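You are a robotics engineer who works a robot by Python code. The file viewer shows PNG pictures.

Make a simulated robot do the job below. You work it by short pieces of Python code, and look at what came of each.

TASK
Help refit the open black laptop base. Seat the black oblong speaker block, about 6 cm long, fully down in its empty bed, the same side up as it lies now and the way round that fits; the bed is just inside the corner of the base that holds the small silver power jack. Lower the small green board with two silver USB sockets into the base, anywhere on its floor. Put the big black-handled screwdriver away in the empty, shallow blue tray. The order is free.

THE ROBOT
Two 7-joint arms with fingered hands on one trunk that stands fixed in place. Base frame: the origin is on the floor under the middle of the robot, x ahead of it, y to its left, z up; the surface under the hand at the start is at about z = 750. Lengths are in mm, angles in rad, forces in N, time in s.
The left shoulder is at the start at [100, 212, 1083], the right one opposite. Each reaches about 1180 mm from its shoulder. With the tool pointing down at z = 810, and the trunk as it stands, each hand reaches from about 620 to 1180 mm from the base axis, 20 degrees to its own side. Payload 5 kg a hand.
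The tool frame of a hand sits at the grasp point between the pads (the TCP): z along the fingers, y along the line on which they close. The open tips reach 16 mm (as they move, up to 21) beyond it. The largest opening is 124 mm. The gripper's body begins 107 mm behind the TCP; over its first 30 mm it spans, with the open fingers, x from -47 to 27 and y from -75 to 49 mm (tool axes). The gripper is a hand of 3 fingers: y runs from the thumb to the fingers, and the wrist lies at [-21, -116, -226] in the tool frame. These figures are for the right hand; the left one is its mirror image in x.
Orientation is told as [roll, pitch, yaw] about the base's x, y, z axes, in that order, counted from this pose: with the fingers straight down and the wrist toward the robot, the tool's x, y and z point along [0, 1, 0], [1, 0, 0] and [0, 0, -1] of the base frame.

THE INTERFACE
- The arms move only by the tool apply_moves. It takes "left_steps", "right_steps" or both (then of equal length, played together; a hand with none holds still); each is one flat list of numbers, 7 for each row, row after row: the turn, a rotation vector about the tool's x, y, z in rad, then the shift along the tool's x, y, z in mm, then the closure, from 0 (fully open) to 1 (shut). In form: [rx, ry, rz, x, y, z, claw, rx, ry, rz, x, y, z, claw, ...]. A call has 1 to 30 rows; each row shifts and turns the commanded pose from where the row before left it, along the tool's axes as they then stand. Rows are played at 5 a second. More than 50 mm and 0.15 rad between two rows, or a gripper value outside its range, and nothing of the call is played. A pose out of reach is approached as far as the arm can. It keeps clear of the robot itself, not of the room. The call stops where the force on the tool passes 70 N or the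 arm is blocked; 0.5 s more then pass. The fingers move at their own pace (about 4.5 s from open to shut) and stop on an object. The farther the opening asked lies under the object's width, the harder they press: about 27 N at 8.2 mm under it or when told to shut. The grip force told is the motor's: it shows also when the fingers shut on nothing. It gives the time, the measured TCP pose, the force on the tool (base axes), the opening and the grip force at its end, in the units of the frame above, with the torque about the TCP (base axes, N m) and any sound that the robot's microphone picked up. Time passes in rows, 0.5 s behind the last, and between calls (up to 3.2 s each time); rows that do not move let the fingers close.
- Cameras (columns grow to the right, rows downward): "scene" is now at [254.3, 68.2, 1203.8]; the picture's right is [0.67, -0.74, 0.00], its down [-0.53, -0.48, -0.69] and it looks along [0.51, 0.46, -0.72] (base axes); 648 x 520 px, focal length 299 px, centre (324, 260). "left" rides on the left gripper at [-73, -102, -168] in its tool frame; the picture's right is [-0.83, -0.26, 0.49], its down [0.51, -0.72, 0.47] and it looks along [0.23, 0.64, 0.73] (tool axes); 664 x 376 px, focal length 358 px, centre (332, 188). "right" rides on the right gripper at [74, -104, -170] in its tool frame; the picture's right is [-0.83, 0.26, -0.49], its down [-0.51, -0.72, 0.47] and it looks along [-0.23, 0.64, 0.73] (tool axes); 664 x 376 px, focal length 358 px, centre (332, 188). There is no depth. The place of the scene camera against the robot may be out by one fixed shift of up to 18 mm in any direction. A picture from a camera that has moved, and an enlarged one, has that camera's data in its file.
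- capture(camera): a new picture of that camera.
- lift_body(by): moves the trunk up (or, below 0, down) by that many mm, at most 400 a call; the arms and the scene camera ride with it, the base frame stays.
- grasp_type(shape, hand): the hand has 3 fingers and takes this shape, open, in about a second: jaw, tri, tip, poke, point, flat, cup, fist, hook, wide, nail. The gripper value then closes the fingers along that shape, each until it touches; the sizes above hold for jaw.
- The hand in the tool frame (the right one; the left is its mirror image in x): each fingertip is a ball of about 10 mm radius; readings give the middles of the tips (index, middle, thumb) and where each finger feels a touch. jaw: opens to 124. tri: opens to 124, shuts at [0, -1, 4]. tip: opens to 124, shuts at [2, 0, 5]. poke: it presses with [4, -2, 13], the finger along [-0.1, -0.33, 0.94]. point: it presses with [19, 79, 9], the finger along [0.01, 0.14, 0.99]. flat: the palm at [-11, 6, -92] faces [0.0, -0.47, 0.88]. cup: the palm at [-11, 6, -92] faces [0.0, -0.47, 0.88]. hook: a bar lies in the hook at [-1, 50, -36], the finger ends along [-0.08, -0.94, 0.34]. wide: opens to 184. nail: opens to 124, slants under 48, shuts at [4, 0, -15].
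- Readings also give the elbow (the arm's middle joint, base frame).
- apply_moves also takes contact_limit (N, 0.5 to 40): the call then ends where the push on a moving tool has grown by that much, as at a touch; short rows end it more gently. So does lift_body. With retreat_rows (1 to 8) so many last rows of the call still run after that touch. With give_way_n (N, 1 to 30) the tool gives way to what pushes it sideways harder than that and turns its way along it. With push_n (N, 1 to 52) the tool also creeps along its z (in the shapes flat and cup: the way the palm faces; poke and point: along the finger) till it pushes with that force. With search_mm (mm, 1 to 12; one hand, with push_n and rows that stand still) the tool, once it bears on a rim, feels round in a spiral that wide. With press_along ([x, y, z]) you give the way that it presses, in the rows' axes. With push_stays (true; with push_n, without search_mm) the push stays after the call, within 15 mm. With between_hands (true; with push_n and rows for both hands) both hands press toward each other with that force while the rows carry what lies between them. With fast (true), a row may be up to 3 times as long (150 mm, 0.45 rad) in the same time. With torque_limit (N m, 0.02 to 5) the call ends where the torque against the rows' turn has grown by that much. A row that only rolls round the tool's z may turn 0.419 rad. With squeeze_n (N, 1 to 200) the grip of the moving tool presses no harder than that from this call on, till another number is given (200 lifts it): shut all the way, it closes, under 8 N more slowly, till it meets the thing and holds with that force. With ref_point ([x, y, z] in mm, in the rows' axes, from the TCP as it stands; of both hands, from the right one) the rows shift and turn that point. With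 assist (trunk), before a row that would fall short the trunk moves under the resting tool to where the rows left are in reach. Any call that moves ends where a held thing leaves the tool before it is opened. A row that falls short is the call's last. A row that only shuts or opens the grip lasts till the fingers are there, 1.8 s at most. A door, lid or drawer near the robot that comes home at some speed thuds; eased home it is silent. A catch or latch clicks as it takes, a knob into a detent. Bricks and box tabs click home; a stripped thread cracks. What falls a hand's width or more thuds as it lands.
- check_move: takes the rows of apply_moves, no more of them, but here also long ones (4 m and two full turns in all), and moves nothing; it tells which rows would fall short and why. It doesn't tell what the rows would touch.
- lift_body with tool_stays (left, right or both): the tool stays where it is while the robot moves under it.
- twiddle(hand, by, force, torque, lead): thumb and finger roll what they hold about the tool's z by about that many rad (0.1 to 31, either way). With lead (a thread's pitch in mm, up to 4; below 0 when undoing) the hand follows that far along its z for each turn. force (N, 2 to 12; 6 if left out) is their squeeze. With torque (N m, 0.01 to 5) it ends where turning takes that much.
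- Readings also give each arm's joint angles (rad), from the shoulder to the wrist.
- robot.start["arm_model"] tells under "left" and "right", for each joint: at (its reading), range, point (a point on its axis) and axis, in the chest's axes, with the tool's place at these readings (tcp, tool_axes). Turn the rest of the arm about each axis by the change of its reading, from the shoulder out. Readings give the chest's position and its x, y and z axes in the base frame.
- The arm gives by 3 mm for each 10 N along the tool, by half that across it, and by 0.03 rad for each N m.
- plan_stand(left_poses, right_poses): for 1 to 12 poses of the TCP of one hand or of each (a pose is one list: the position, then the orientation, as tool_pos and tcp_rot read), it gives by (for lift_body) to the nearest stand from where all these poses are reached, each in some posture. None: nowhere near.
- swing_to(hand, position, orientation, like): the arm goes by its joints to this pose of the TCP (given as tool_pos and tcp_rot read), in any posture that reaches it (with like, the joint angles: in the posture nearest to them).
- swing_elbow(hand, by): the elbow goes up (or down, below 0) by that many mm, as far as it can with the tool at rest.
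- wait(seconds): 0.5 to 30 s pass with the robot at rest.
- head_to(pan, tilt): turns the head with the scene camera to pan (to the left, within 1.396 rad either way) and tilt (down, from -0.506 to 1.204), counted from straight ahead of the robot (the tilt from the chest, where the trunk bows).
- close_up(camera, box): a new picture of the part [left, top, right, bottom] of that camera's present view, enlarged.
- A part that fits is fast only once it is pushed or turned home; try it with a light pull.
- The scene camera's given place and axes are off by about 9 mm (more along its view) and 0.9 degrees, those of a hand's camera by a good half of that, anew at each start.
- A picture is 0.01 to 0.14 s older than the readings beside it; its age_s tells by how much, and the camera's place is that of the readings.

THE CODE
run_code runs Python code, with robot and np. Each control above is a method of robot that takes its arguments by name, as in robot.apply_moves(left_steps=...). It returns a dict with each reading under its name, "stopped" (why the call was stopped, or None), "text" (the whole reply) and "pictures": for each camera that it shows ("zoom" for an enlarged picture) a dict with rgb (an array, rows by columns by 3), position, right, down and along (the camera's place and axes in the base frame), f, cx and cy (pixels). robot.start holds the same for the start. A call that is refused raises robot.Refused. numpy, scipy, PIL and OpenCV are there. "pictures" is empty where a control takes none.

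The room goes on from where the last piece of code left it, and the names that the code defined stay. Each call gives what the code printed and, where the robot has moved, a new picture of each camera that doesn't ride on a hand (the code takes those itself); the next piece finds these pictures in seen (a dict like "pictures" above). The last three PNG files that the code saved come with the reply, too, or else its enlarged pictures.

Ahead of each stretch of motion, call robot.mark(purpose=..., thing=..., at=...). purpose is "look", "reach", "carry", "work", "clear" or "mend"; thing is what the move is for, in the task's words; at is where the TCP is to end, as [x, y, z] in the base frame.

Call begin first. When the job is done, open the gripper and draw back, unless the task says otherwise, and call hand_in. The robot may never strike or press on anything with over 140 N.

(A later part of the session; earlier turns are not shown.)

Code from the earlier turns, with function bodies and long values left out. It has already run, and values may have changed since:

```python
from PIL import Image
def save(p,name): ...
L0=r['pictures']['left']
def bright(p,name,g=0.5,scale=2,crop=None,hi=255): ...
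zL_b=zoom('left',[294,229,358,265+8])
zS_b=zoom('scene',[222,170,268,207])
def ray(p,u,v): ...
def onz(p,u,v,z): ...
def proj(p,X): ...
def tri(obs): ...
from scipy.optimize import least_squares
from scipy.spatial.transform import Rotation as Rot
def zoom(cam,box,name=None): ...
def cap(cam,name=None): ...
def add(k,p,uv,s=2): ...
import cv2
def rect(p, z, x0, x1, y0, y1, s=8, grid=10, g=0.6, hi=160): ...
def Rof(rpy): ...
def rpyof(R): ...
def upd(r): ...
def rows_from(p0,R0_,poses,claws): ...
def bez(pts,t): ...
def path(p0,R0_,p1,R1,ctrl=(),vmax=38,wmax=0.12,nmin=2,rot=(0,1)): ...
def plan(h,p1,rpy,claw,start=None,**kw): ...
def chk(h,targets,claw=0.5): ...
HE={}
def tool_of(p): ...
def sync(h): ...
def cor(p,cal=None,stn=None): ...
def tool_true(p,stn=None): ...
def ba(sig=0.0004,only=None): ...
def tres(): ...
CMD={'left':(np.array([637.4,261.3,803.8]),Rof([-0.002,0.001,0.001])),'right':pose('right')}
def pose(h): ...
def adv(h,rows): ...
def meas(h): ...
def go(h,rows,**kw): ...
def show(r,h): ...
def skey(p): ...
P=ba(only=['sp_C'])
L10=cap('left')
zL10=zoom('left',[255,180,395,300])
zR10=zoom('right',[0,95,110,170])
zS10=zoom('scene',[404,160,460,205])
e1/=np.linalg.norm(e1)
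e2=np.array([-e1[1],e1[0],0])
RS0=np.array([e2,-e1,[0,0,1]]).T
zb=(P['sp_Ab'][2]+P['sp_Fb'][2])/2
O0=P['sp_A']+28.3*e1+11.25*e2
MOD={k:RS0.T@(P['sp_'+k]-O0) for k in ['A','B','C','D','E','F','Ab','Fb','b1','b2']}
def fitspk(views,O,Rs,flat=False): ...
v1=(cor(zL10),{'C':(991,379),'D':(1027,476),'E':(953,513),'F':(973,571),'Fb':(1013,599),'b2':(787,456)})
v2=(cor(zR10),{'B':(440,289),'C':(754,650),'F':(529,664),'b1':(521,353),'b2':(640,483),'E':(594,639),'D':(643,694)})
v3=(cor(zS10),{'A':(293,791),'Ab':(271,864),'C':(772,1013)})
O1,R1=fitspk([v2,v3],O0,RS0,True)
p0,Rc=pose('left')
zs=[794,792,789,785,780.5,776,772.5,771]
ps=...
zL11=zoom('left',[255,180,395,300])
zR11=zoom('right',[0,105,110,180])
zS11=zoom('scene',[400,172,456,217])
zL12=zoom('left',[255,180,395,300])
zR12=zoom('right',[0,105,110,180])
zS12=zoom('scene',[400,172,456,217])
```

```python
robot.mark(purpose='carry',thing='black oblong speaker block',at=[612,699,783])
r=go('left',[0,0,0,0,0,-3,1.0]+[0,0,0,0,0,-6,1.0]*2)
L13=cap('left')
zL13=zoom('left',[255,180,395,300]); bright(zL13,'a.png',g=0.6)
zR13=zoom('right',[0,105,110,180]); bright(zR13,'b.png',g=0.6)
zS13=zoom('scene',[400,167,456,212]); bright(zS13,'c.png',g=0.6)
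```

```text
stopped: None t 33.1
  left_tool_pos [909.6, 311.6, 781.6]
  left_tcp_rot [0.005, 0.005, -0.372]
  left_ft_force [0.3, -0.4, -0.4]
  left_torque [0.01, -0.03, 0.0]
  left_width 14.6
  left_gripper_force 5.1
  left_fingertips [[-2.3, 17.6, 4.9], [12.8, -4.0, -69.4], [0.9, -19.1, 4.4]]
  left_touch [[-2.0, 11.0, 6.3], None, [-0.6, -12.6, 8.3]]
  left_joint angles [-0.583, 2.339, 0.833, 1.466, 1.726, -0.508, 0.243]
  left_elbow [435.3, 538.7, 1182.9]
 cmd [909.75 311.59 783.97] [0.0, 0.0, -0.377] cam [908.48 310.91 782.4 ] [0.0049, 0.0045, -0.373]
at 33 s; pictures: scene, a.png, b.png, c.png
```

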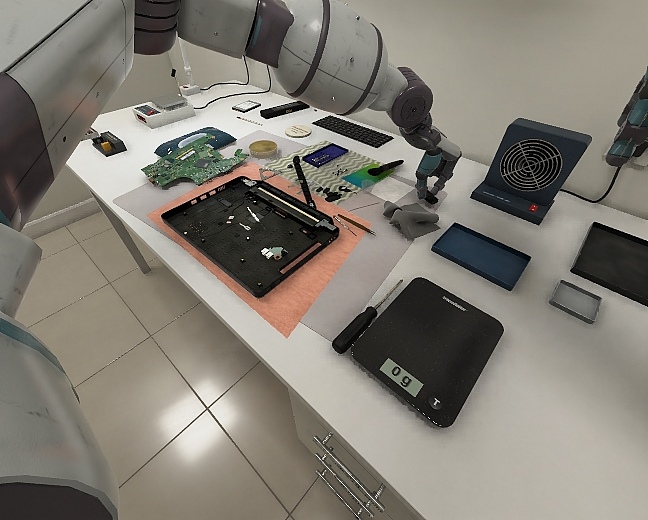

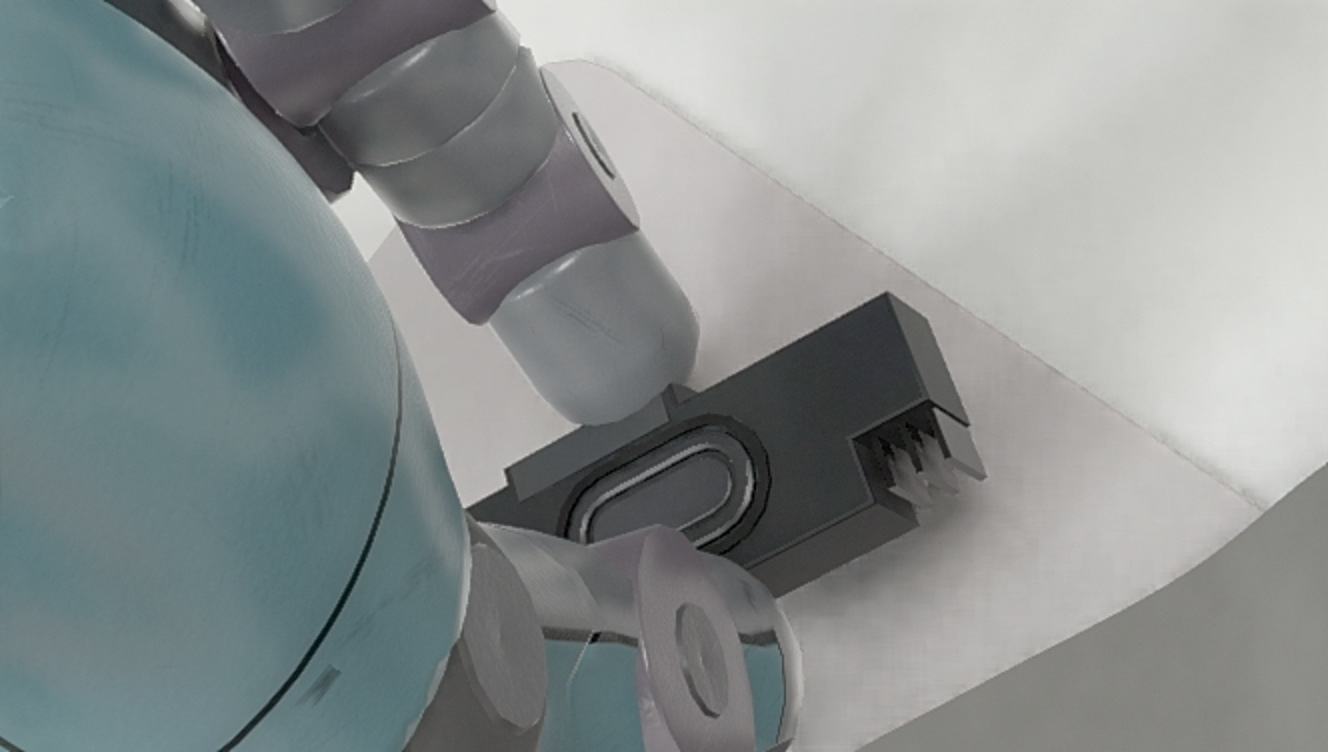

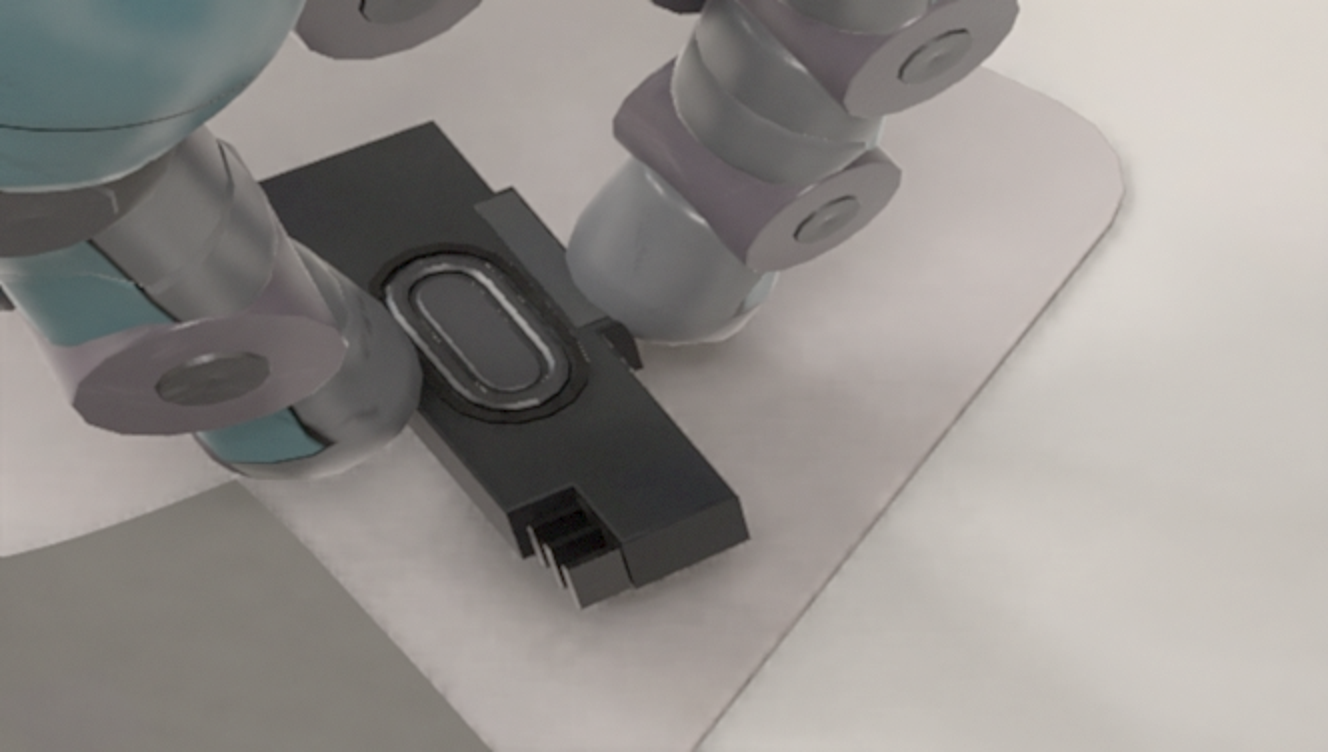

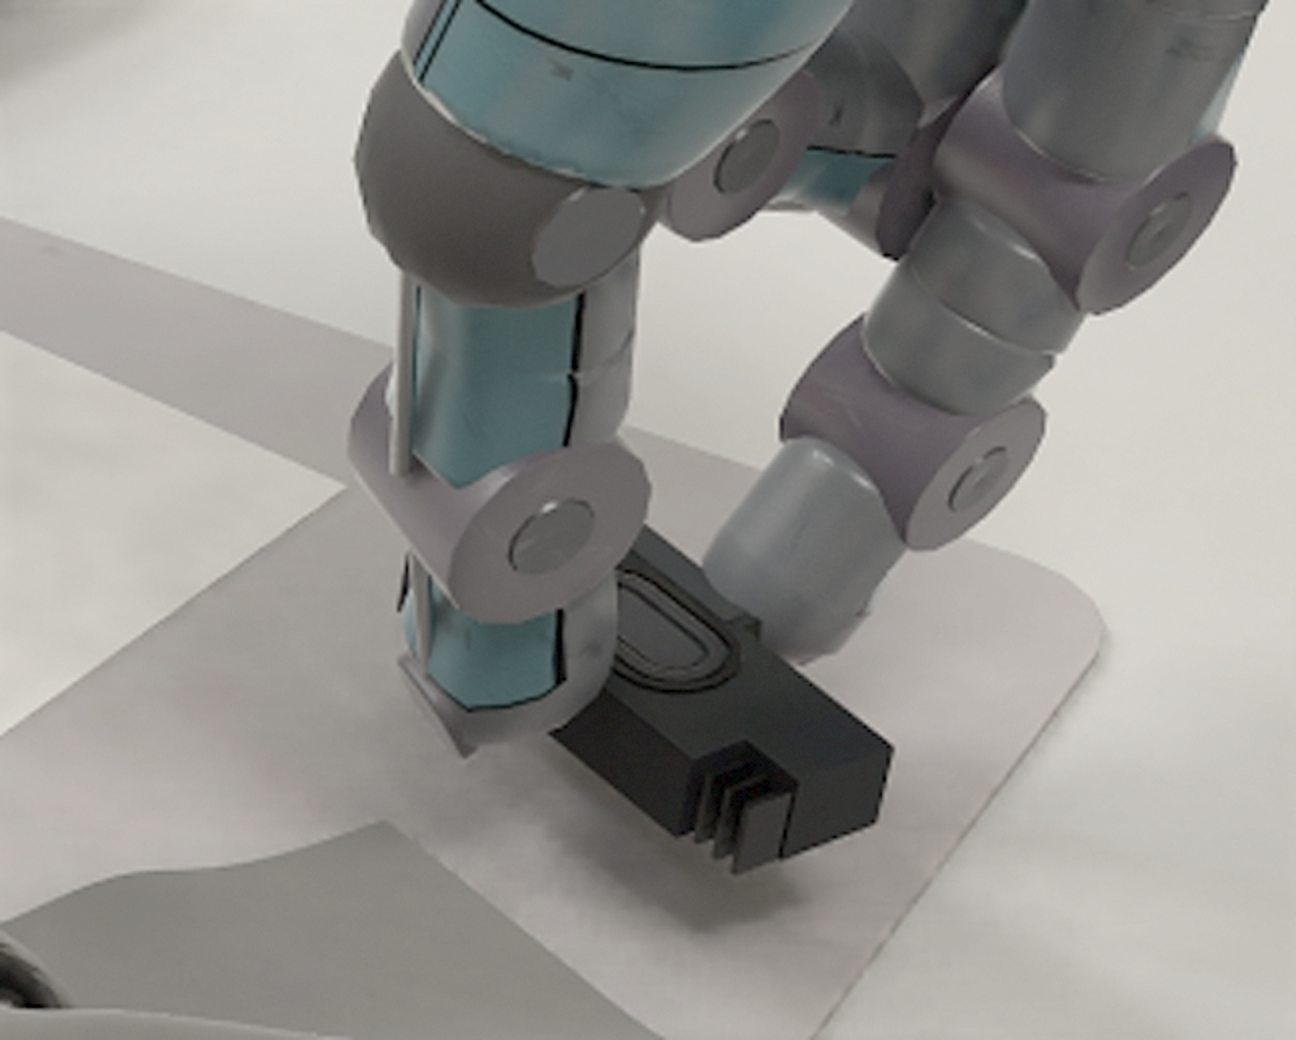

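```python
def toolcam(p):
    t,Rc=HE[p['cam']];q=dict(p);q.pop('_R',None);q.update(position=t,right=Rc[:,0],down=Rc[:,1],along=Rc[:,2]);return cor(q,None,{})
RST=np.array([[0,1,0],[1,0,0],[0,0,-1.]])
d12={'C':(885,291),'D':(922,398),'E':(842,437),'F':(863,499),'Fb':(909,529),'b1':(500,463),'b2':(671,380),'Db':(965,429)}
d13={'C':(888,291),'D':(928,398),'E':(850,439),'F':(872,502),'Fb':(920,525),'b1':(504,469),'b2':(674,383),'Db':(971,423)}
fitspk([(toolcam(zL12),d12)],np.array([0,0,16.]),RST)
fitspk([(toolcam(zL13),d13)],np.array([0,0,16.]),RST)
r=upd(robot.wait(seconds=1.0));show(r,'left')
zL14=zoom('left',[255,180,395,300]); bright(zL14,'a.png',g=0.6)
def track(pa,pb,d):
    g=lambda p:(np.clip(cv2.cvtColor(np.ascontiguousarray(p['rgb']),cv2.COLOR_RGB2GRAY)/255.,0,1)**0.5*255).astype(np.uint8)
    a=np.float32([np.array(v)/2 for v in d.values()]).reshape(-1,1,2)
    b,s,e=cv2.calcOpticalFlowPyrLK(g(pa),g(pb),a,None,winSize=(19,19),maxLevel=2)
    return {k:tuple(np.round(b[i,0]*2,1).tolist()) for i,k in enumerate(d)}
d14=track(zL13,zL14,d13);print({k:np.array(d14[k])-d13[k] for k in d13})
Ot,Rt=fitspk([(toolcam(zL14),d14)],np.array([0,0,16.]),RST)
```

```text
spk [-2.56 -0.72 15.54] [179.53   1.14  92.94] rms 1.78 sd [0.21 0.32 0.5 ] [0.39 0.32 0.16]
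spk [-3.29 -0.86 15.85] [178.49   4.52  92.15] rms 1.96 sd [0.21 0.31 0.49] [0.4  0.33 0.16]
stopped: None t 34.1
  left_tool_pos [909.8, 311.7, 781.4]
  left_tcp_rot [0.005, 0.005, -0.372]
  left_ft_force [-0.1, 0.7, 0.5]
  left_mean force [0.32, -0.02, -0.09]
  left_torque [-0.01, 0.02, 0.0]
  left_width 14.6
  left_gripper_force 5.1
  left_fingertips [[-2.3, 17.6, 4.9], [12.8, -4.0, -69.4], [0.9, -19.1, 4.4]]
  left_touch [[-2.1, 11.7, 5.8], None, [-1.3, -12.6, 8.2]]
  left_joint angles [-0.583, 2.339, 0.833, 1.466, 1.726, -0.508, 0.243]
  left_elbow [435.3, 538.7, 1182.9]
{'C': array([ 0.2, -0.7]), 'D': array([ 0.4, -0.3]), 'E': array([-0.4, -0.2]), 'F': array([0.1, 0.1]), 'Fb': array([1.5, 1.4]), 'b1': array([-0.3, -0.2]), 'b2': array([ 0.3, -0.9]), 'Db': array([ 0.7, -0.1])}
spk [-3.72 -1.5  14.85] [178.15   4.21  92.31] rms 1.93 sd [0.21 0.31 0.49] [0.4  0.32 0.16]
at 34 s; pictures: scene, a.png
```

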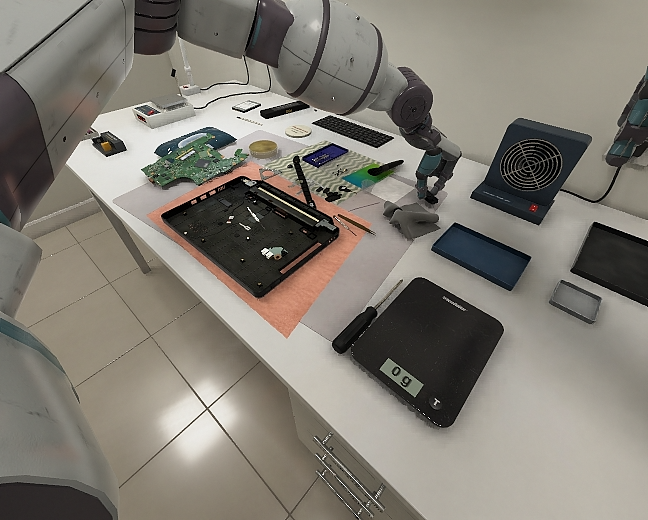

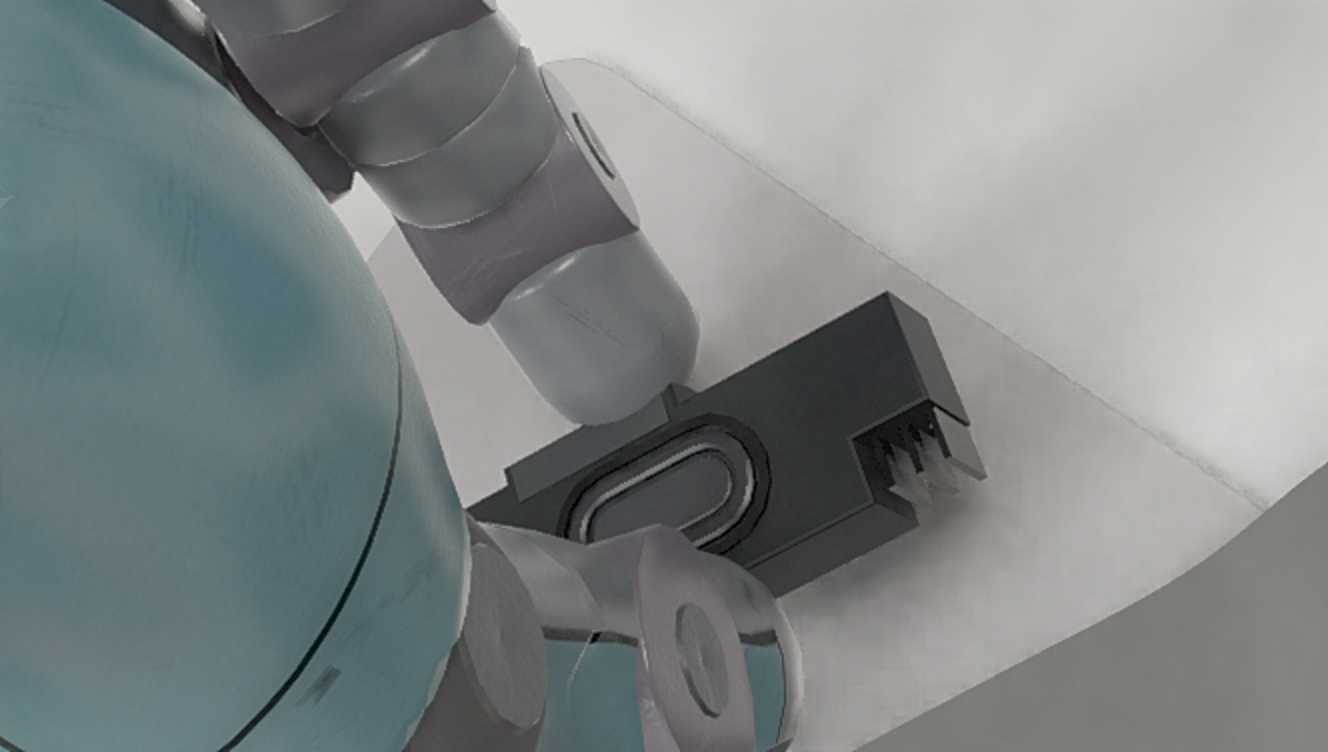

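```python
vR=(cor(zR13),{'B':(432,121),'C':(738,495),'F':(508,512),'b1':(512,187),'E':(575,485),'D':(622,541),'Cb':(750,538),'Db':(635,586)})
vS=(cor(zS13),{'C':(894,747),'Cb':(880,821),'Fb':(677,838),'F':(692,762),'E':(749,739),'Db':(783,858)})
Ow,Rw=fitspk([vR,vS],O1+[0,0,13],R1)
tp,TR=tool_of(zL13);tp=(tp+np.array([909.6,311.6,781.6]))/2
print(TR.T@(Ow-tp),np.degrees(Rot.from_matrix(TR.T@Rw).as_euler('xyz')))
Ow,Rw=fitspk([vR,vS,(cor(zL13),d13)],O1+[0,0,13],R1)
print(TR.T@(Ow-tp),np.degrees(Rot.from_matrix(TR.T@Rw).as_euler('xyz')))
Ot=np.array([-3.0,-0.7,16.0]);Rt=Rot.from_euler('xyz',np.radians([179.0,5.0,92.3])).as_matrix()
def spkpose(O,tilt,yaw=0.9,roll=0): return np.array(O,float),Rot.from_euler('xyz',np.radians([roll,-tilt,yaw])).as_matrix()
def toolfor(O,Rs):
    TR=Rs@Rt.T;return O-TR@Ot,TR
pt,RTt=toolfor(*spkpose([614.0,696.6,788],24));print(pt,rpyof(RTt))
p0,Rc=pose('left')
rows=plan('left',pt,rpyof(RTt),1.0,ctrl=[p0+[0,0,75],[840,410,860],[650,650,850],pt+[0,0,45]],vmax=26,rot=(0.08,0.85))
print(len(rows)//7)
for i in range(len(rows)//7): print(adv('left',rows[:7*i+7])[0])
print(robot.check_move(left_steps=rows)['text'])
```

```text
spk [907.91 308.53 766.5 ] [ -0.59  -5.42 -23.38] rms 0.74 sd [0.15 0.11 0.22] [0.34 0.44 0.13]
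[-3.02  0.01 15.48] [179.14   5.69  91.98]
spk [907.27 308.39 766.  ] [ -0.8   -5.06 -23.41] rms 2.89 sd [0.09 0.05 0.12] [0.23 0.27 0.09]
[-3.39 -0.53 15.98] [178.93   5.33  92.02]
[609.28 699.27 803.36] [ 0.   -0.33  0.06]
25
[909.64 311.73 788.35]
[908.43 313.43 798.75]
[903.33 320.44 813.1 ]
[892.16 335.57 826.38]
[878.13 354.36 835.04]
[863.44 373.85 840.56]
[848.49 393.57 844.3 ]
[833.39 413.37 846.89]
[818.21 433.19 848.67]
[802.96 453.   849.85]
[787.68 472.81 850.56]
[772.35 492.6  850.88]
[757.   512.37 850.86]
[741.61 532.11 850.52]
[726.21 551.83 849.87]
[710.78 571.52 848.91]
[695.33 591.17 847.59]
[679.88 610.78 845.83]
[664.42 630.33 843.49]
[648.99 649.77 840.28]
[633.68 668.98 835.51]
[620.   686.03 828.02]
[611.79 696.2  817.6 ]
[609.45 699.06 807.73]
[609.28 699.27 803.36]
every row is in reach
left fingertips at the last pose, as now bent (base frame): [[628.0, 699.0, 804.0], [582.0, 710.0, 867.0], [593.0, 699.0, 793.0]]
at 34 s; pictures: scene
```

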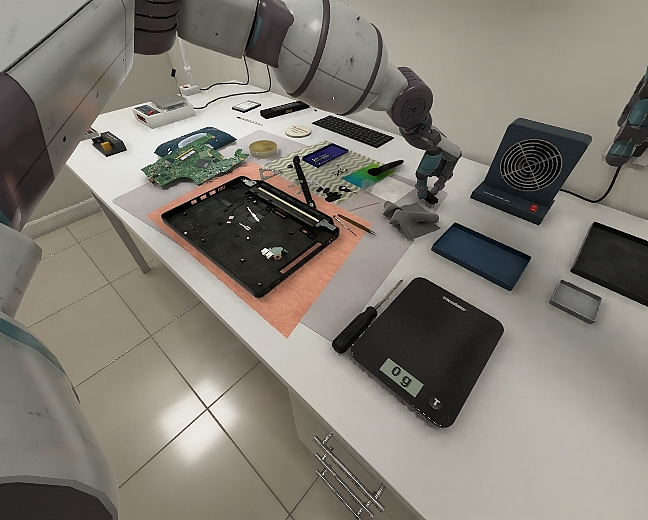

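```python
r=go('left',rows)
L15=cap('left');bright(L15,'a.png',g=0.6)
zL15=zoom('left',[270,195,430,330]); bright(zL15,'b.png',g=0.6,hi=180)
zS15=zoom('scene',[218,156,274,201]); bright(zS15,'c.png',g=0.6,hi=180)
```

```text
stopped: stopped in row 21 (left hand): the held thing left the tool; the commanded pose is now the measured one t 38.5
  left_tool_pos [645.1, 657.3, 840.0]
  left_tcp_rot [0.009, -0.332, 0.051]
  left_ft_force [0.6, 0.9, -0.4]
  left_torque [0.04, -0.03, -0.01]
  left_width 3.9
  left_gripper_force 0.0
  left_fingertips [[-2.2, 13.3, 6.5], [13.1, -5.8, -58.7], [-0.1, -14.1, 4.3]]
  left_joint angles [-0.154, 1.229, 0.855, 1.929, 1.164, -0.726, 0.223]
  left_elbow [20.0, 670.1, 970.7]
  stopped in row 21 (left hand) the held thing left the tool; the commanded pose is now the measured one
 cmd [609.28 699.27 803.36] [0.003, -0.332, 0.0598] cam [644.4  655.89 841.42] [0.0068, -0.3328, 0.0562]
at 39 s; pictures: scene, a.png, b.png, c.png
```

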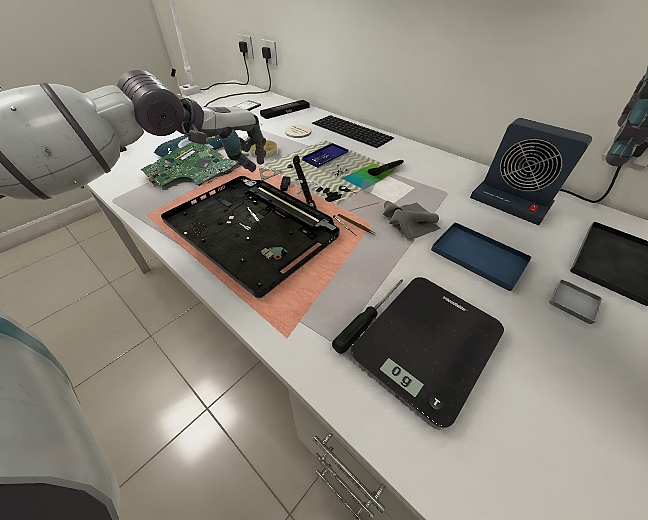

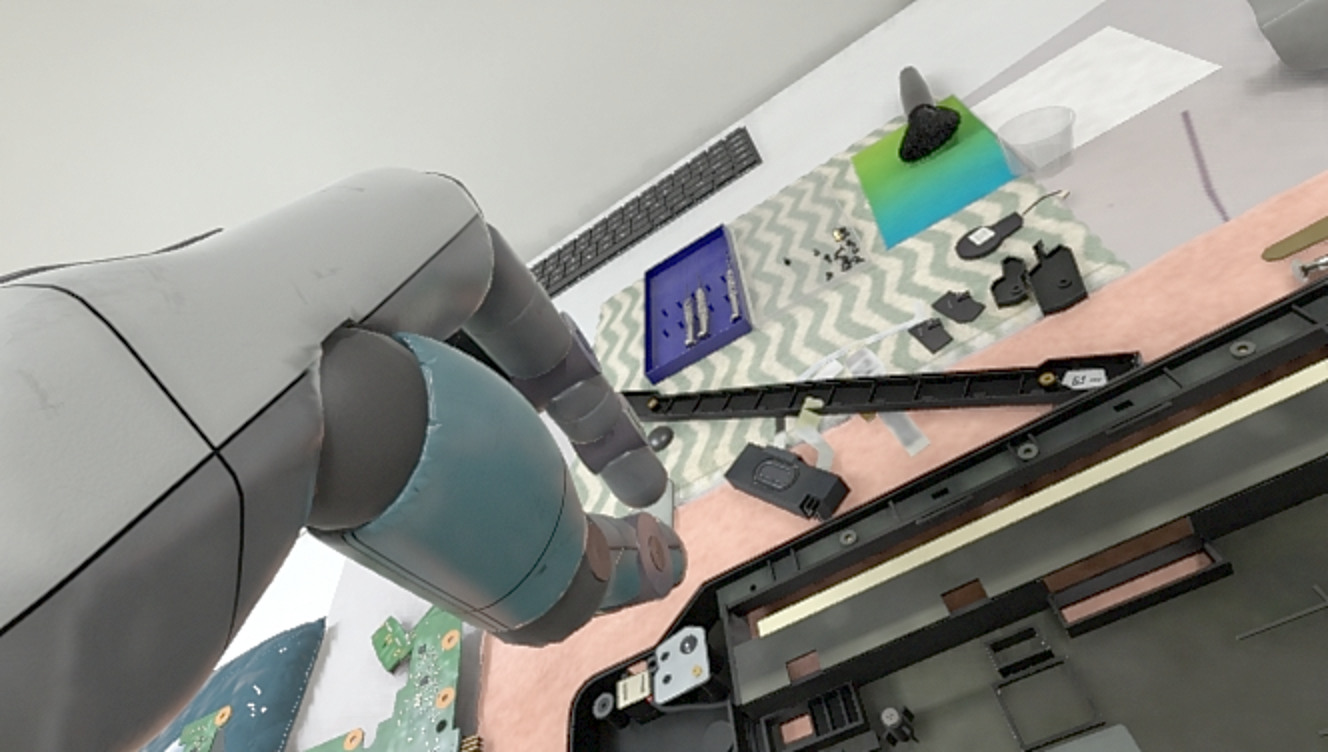

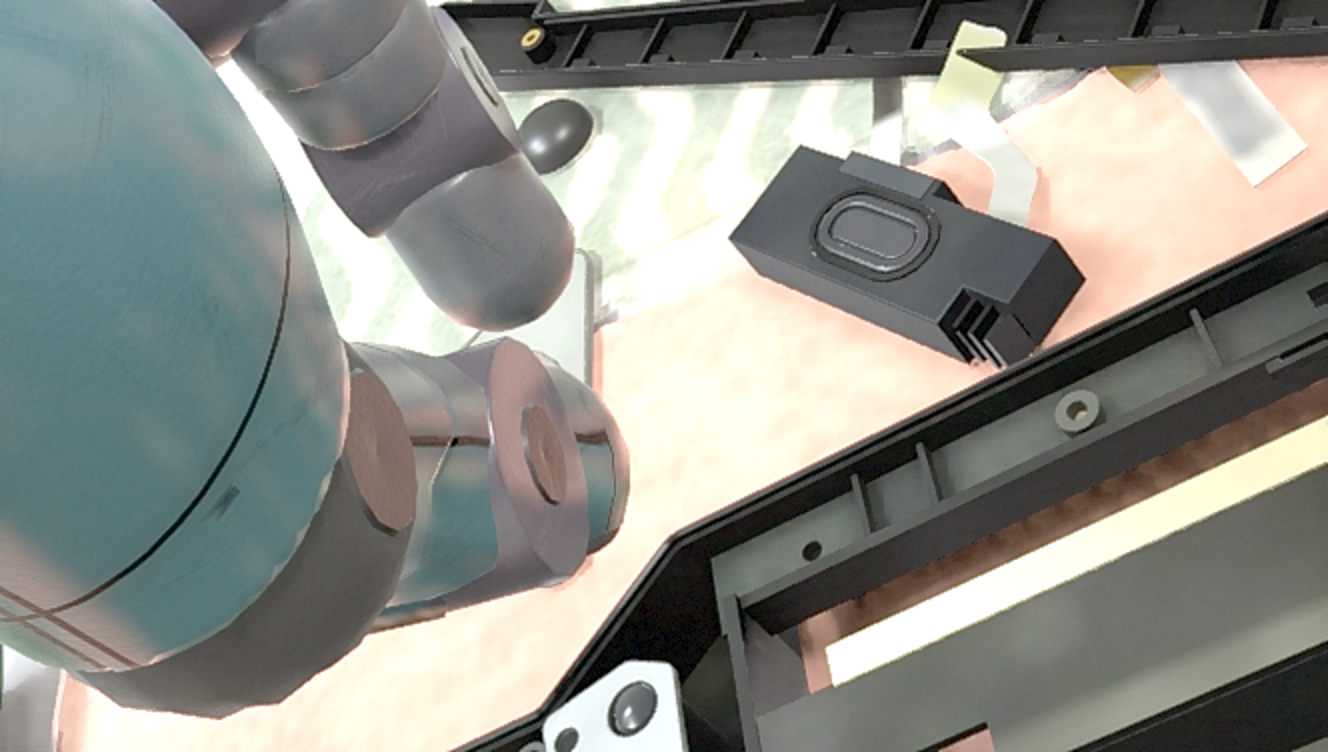

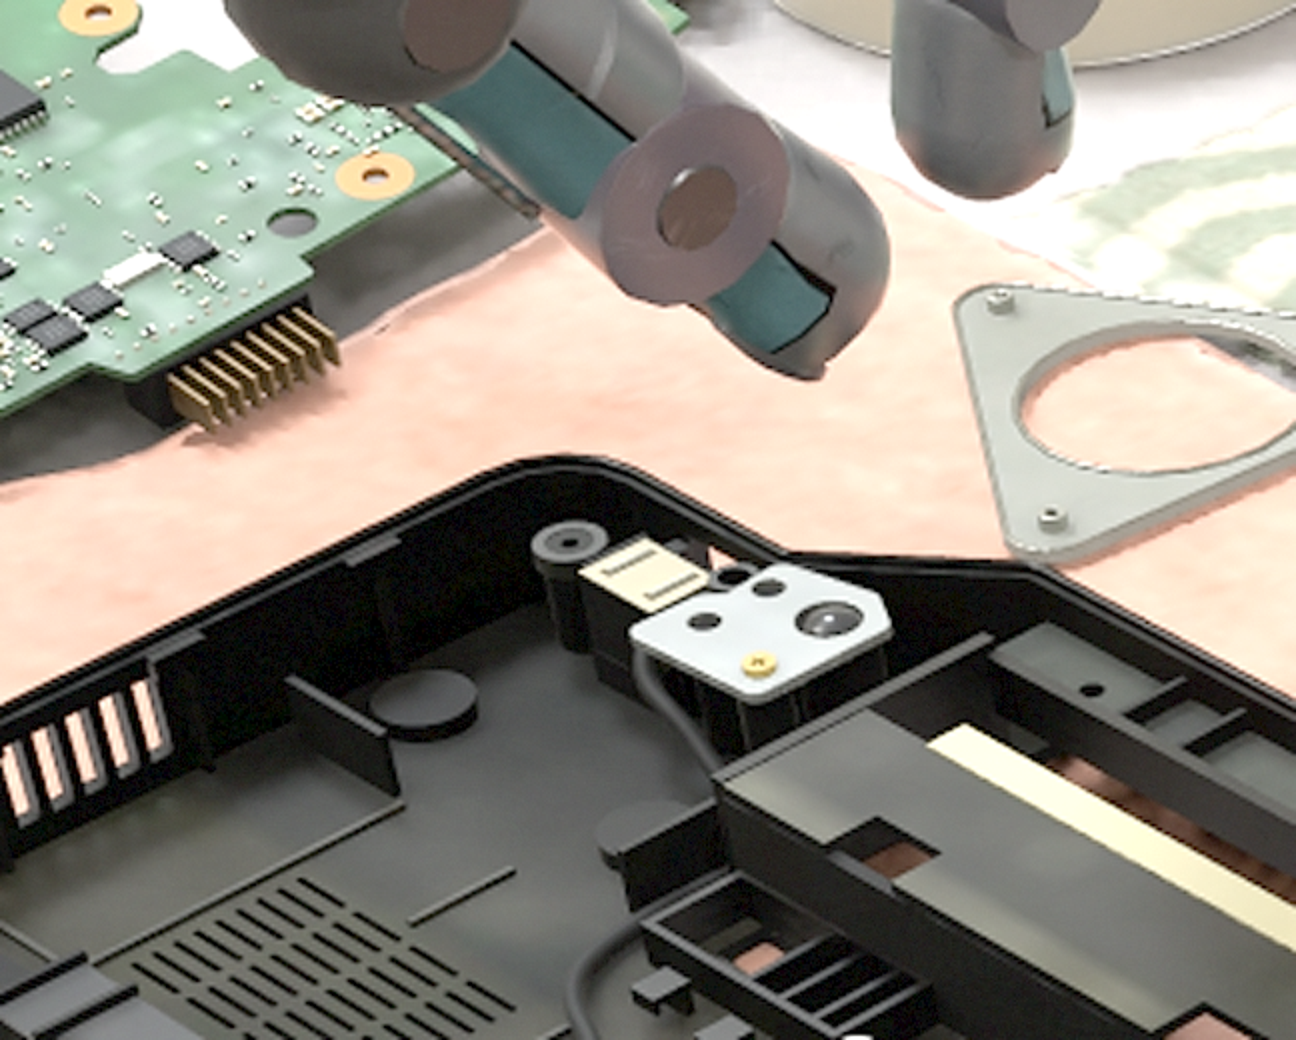

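```python
zS15b=zoom('scene',[255,155,325,211]); bright(zS15b,'a.png',g=0.6)
zL15b=zoom('left',[275,300,410,376]); bright(zL15b,'b.png',g=0.6)
d15={'A':(729,237),'B':(801,145),'C':(1054,237),'D':(1007,305),'E':(963,286),'F':(938,321),'Ab':(760,275),'Fb':(970,363),'Cb':(1085,279),'b1':(851,151),'b2':(945,181)}
O2,R2=fitspk([(cor(zL15),d15)],np.array([700,630,753.]),Rot.from_euler('z',-0.8).as_matrix())
Image.fromarray(rect(L0,753,580,800,540,760,s=4.5,grid=20,g=0.7,hi=230)).save('c.png')
```

```text
spk [714.1  631.46 754.91] [  0.06  -0.31 -51.84] rms 1.11 sd [0.73 0.22 0.66] [0.24 0.24 0.12]
at 39 s; pictures: a.png, b.png, c.png
```

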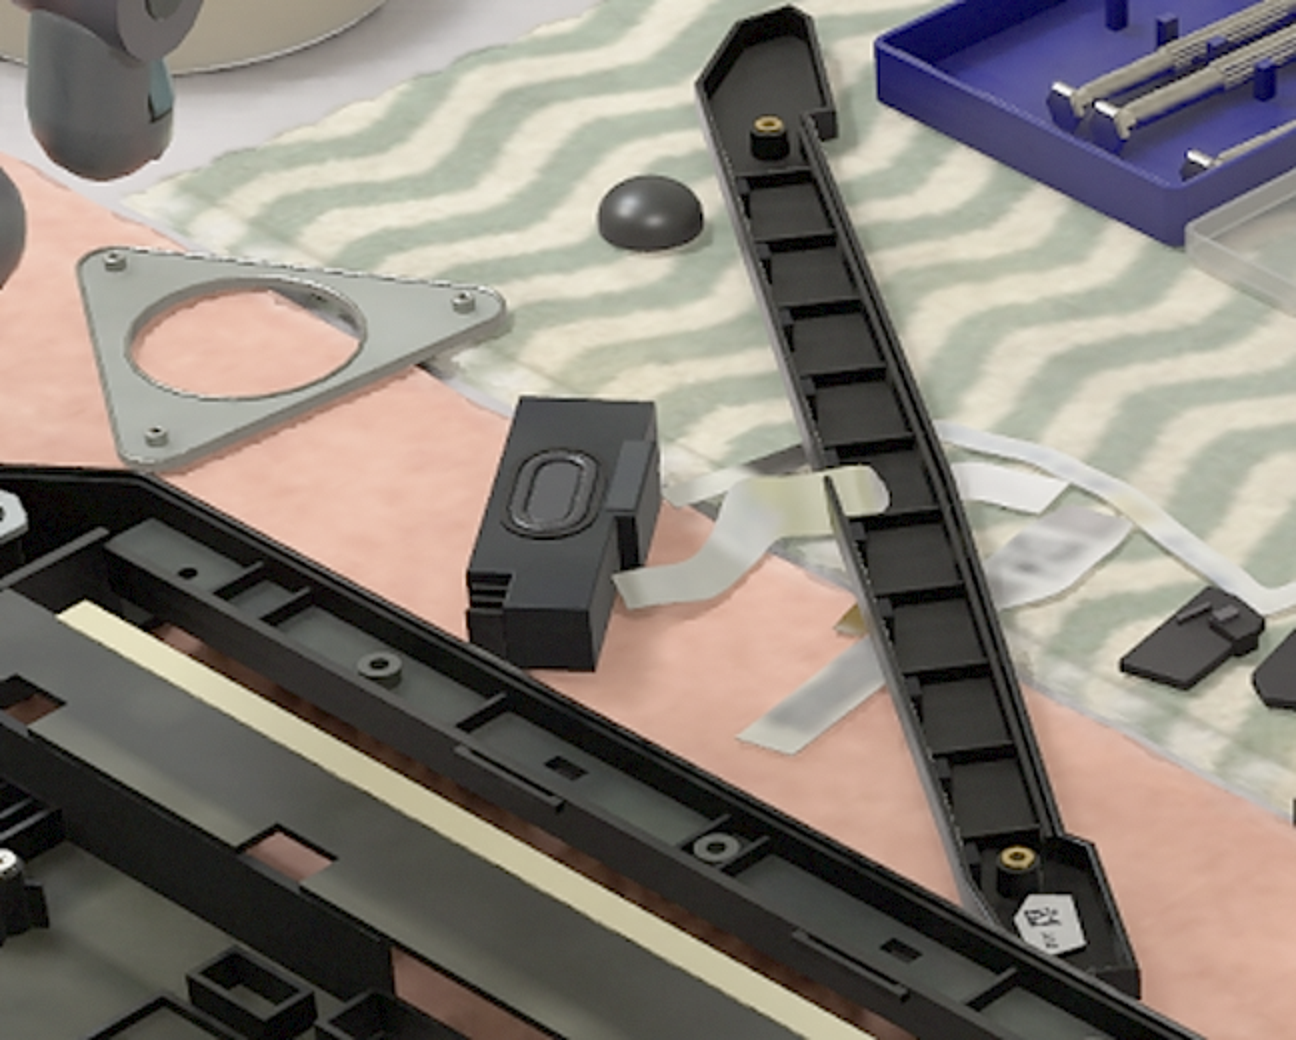

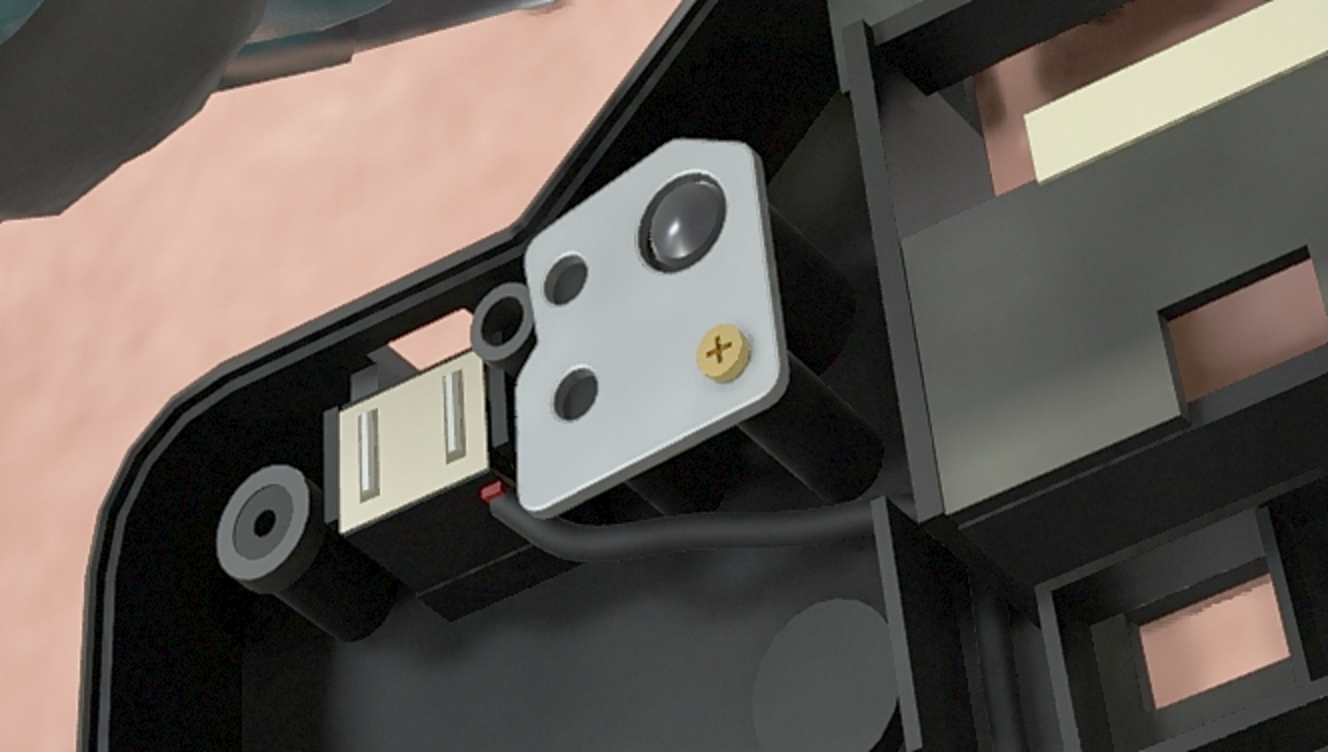

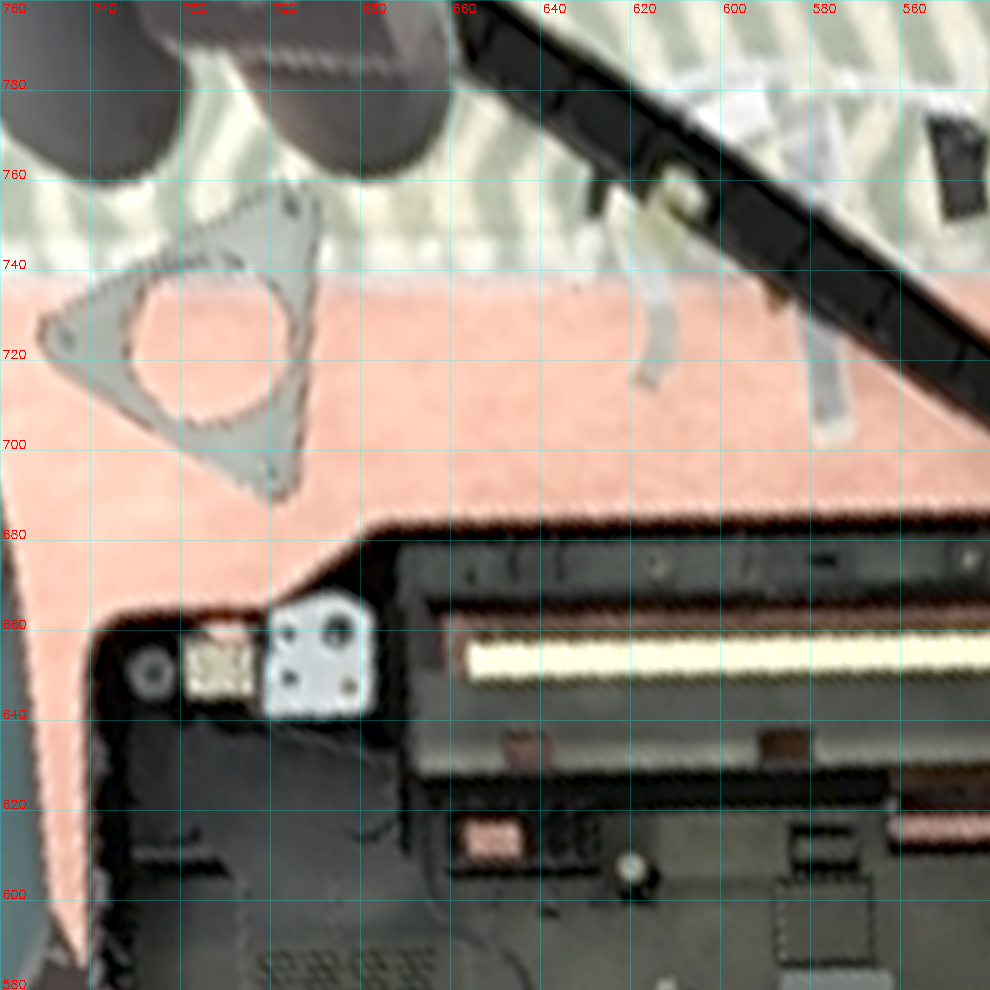

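```python
for k,uv in {'bed_boss':(264,522),'bed_screw':(720,349),'bed_hole':(576,393)}.items(): add(k,zL15b,uv)
for k,uv in {'bed_boss':(569,542),'bed_screw':(757,661),'bed_hole':(704,621),'bed_line':(515,871),'bed_line2':(410,922),'bed_ribbotR':(395,795)}.items(): add(k,zS15,uv)
add('bed_jackNL',zL_b,(359,251));add('bed_jackNL',zS_b,(583,298));add('bed_jackNL',zL15b,(341,535))
add('bed_jackNR',zL_b,(478,186));add('bed_jackNR',zS_b,(668,346));add('bed_jackNR',zL15b,(490,466))
dS15={'A':(520,397),'B':(656,402),'C':(587,611),'D':(505,610),'F':(467,572),'Cb':(595,671)}
for k in ['A','B','C','D','F','Cb']: add('s2_'+k,zL15,d15[k]);add('s2_'+k,zS15b,dS15[k])
add('strip',zL15,(531,38));add('strip',zS15b,(768,124));add('rboss',zL15,(1076,410));add('rboss',zS15b,(379,664))
P=ba(only=['bed','s2','strip','rboss'])
O2,R2=fitspk([(cor(zL15),d15),(cor(zS15b),dS15)],O2,R2)
print('wall corner',tri([(cor(zL15),672/2,535/2),(cor(zS15b),135/2,470/2)]))
yaw2=Rot.from_matrix(R2).as_euler('xyz')[2]
Rg=Rof([0,0,yaw2]);pg=O2+R2@[0,1.3,0]-Rg@[-3.5,-0.8,0];pg[2]=788;print(pg,yaw2)
chk('left',[list(pg)+[0,0,yaw2],list(pg-[0,0,32])+[0,0,yaw2],list(pg+[0,0,10])+[0,0,yaw2],[612,700,790,0,-0.26,0.03],[612,700,765,0,-0.26,0.03]])
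```

```text
cost 171.90511866873814 325 max 3.279740290279682
scene [-4.5   0.29  4.06] [ 0.16  0.1  -0.31] sd [1.08 0.94 0.97] [0.08 0.09 0.08]
left [  2.05  -3.23 -16.4 ] [-0.75  0.56  0.05] sd [0.45 0.46 0.7 ] [0.09 0.08 0.09]
right [ 0.26  4.27 -0.67] [-0.21  0.01 -0.17] sd [1.19 1.39 1.19] [0.14 0.14 0.12]
left [ 338.4  508.9 1204.7] [-0.4   0.02 -0.36] [-0.   -0.01 -0.03]
left [411.6 375.4 923.2] [-1.23 -0.67 -0.23] [ 0.02 -0.03 -0.01]
left [ 432.8  369.6 1002. ] [0.68 2.08 0.36] [-0.03  0.01  0.04]
left [497.7 573.3 964.5] [ 0.81 -0.3   0.34] [0.01 0.03 0.  ]
left [529.4 188.9 922.9] [ 0.21 -0.38 -0.03] [ 0.01  0.   -0.  ]
left [535.4 189.2 971.8] [ 0.22 -0.26  0.52] [-0.02 -0.01  0.02]
left [786.6 276.1 967.3] [ 0.74 -0.29 -0.25] [ 0.02  0.06 -0.02]
left [790.3 275.4 937.7] [-1.17  0.56 -0.38] [-0.02 -0.04 -0.01]
right [ 695.8  113.3 1207.4] [ 0.08 -0.11 -0.34] [-0.02  0.   -0.02]
right [ 695.8  113.6 1207.4] [-0.07  0.36  0.32] [ 0.01 -0.    0.02]
scene [ 254.    68.5 1204.3] [-0.03 -0.02 -0.03] [ 0.   -0.01 -0.01]
scene [ 254.1   68.2 1204.1] [0.03 0.03 0.01] [-0.  0. -0.]
scene [ 254.2   68.2 1204.1] [ 0.02 -0.01 -0.01] [0. 0. 0.]
scene [ 254.2   68.6 1204.6] [ 0.02  0.02 -0.01] [-0.01  0.    0.  ]
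scene [ 254.3   68.2 1203.8] [-0.04  0.04  0.05] [-0. -0.  0.]
scene [ 254.5   68.3 1204. ] [ 0.01 -0.05 -0.  ] [ 0.01  0.   -0.  ]
bed_pad1 [614.26 717.86 760.79] [0.01, 0.01] [0.85 0.87 0.92]
bed_boss [637.25 717.59 771.34] [0.05, 0.02, 0.08, 0.05] [0.83 0.83 0.84]
bed_ribtopR [602.09 706.55 766.59] [0.18, 0.18, 0.05] [0.77 0.82 0.78]
bed_ribtopL [601.41 723.55 766.96] [0.06, 0.04, 0.09] [0.78 0.84 0.79]
bed_ribbotR [601.41 706.34 758.74] [0.06, 0.08, 0.23, 0.1] [0.77 0.82 0.78]
bed_screw [631.92 674.24 776.  ] [0.08, 0.12, 0.05, 0.1] [0.75 0.71 0.77]
bed_hole [634.24 687.1  774.77] [0.22, 0.11, 0.17, 0.13, 0.08] [0.74 0.73 0.73]
bed_line [601.27 683.69 759.24] [0.05, 0.04, 0.2, 0.17] [0.74 0.77 0.72]
bed_line2 [587.03 683.62 759.2 ] [0.02, 0.11, 0.05, 0.05] [0.73 0.77 0.72]
t_fl [862.81 213.53 763.83] [0.37, 0.72, 0.6] [0.97 0.55 0.91]
bed_jackNL [632.57 709.43 772.72] [0.07, 0.02, 0.05] [0.84 0.83 0.89]
bed_jackNR [632.37 695.66 773.38] [0.27, 0.04, 0.24] [0.83 0.8  0.89]
s2_A [728.16 656.22 766.09] [0.01, 0.01] [0.98 0.79 0.87]
s2_B [741.32 640.71 765.55] [0.14, 0.14] [0.97 0.77 0.85]
s2_C [695.53 606.01 766.18] [0.16, 0.16] [0.82 0.69 0.8 ]
s2_D [688.54 615.83 765.27] [0.09, 0.09] [0.82 0.69 0.81]
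s2_F [690.48 625.9  766.36] [0.12, 0.12] [0.85 0.71 0.82]
s2_Cb [695.65 605.93 755.91] [0.03, 0.03] [0.82 0.69 0.81]
strip [816.35 694.31 762.48] [0.02, 0.02] [1.28 0.99 0.96]
rboss [660.33 609.82 772.15] [0.03, 0.03] [0.77 0.67 0.79]
spk [713.07 630.13 755.76] [ -0.21  -0.34 -51.98] rms 1.02 sd [0.18 0.08 0.17] [0.21 0.19 0.09]
wall corner (array([665.23, 667.1 , 777.23]), [0.19, 0.19])
[717.34 632.46 788.  ] -0.9071663252398173
every row is in reach
left fingertips at the last pose, as now bent (base frame): [[626.0, 697.0, 762.0], [592.0, 712.0, 819.0], [601.0, 700.0, 757.0]]
at 39 s; pictures: scene
```

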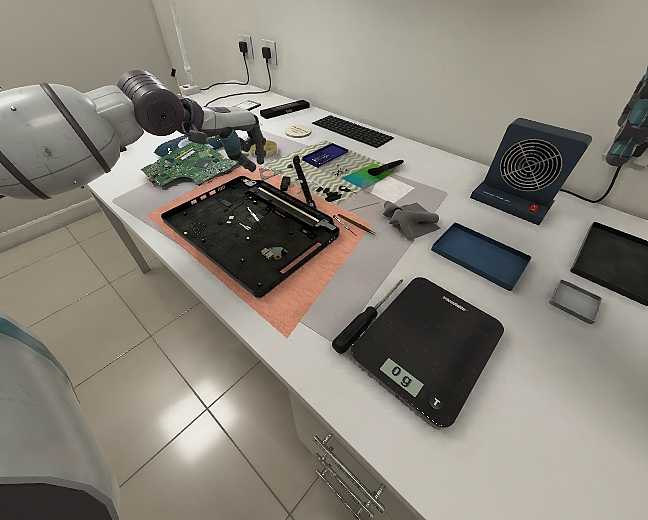

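```python
CMD['left']=(np.array([644.6,656.2,840.6]),Rof([0.008,-0.332,0.053]))
robot.mark(purpose='mend',thing='black oblong speaker block',at=[717,632,757])
r=upd(robot.grasp_type(shape='nail',hand='left')); show(r,'left')
pg[2]=778
rows=plan('left',pg,[0,0,yaw2],0.76,ctrl=[[700,638,842],pg+[0,0,50]],vmax=8,wmax=0.11,rot=(0,0.8))
print(len(rows)//7)
r=go('left',rows,squeeze_n=8)
L16=cap('left')
zL16=zoom('left',[255,170,415,330]); bright(zL16,'a.png',g=0.6)
zS16=zoom('scene',[248,148,312,199]); bright(zS16,'b.png',g=0.6)
```

```text
stopped: None t 39.5
  left_tool_pos [645.0, 657.3, 840.0]
  left_tcp_rot [0.011, -0.33, 0.052]
  left_ft_force [0.1, -0.4, -0.6]
  left_torque [0.03, -0.02, 0.01]
  left_width 110.5
  left_gripper_force 0.0
  left_fingertips [[0.3, 70.1, 3.0], [12.9, -4.3, -56.8], [-0.3, -66.8, 3.9]]
  left_joint angles [-0.154, 1.229, 0.855, 1.929, 1.162, -0.73, 0.223]
  left_elbow [23.4, 673.0, 971.3]
19
stopped: None t 43.6
  left_tool_pos [718.5, 632.7, 777.1]
  left_tcp_rot [-0.001, 0.004, -0.906]
  left_ft_force [0.1, -0.2, -0.4]
  left_torque [-0.01, 0.0, 0.0]
  left_width 29.9
  left_gripper_force 0.0
  left_fingertips [[-3.9, 24.5, -14.0], [12.9, -4.3, -56.8], [-2.1, -26.2, -16.3]]
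  left_joint angles [-0.403, 1.857, 0.667, 1.307, 2.478, -0.963, -1.297]
  left_elbow [247.3, 665.4, 1139.3]
 cmd [717.34 632.46 778.  ] [0.0, 0.0, -0.9072] cam [718.1  631.24 777.2 ] [-0.0032, 0.0036, -0.9015]
at 44 s; pictures: scene, a.png, b.png
```

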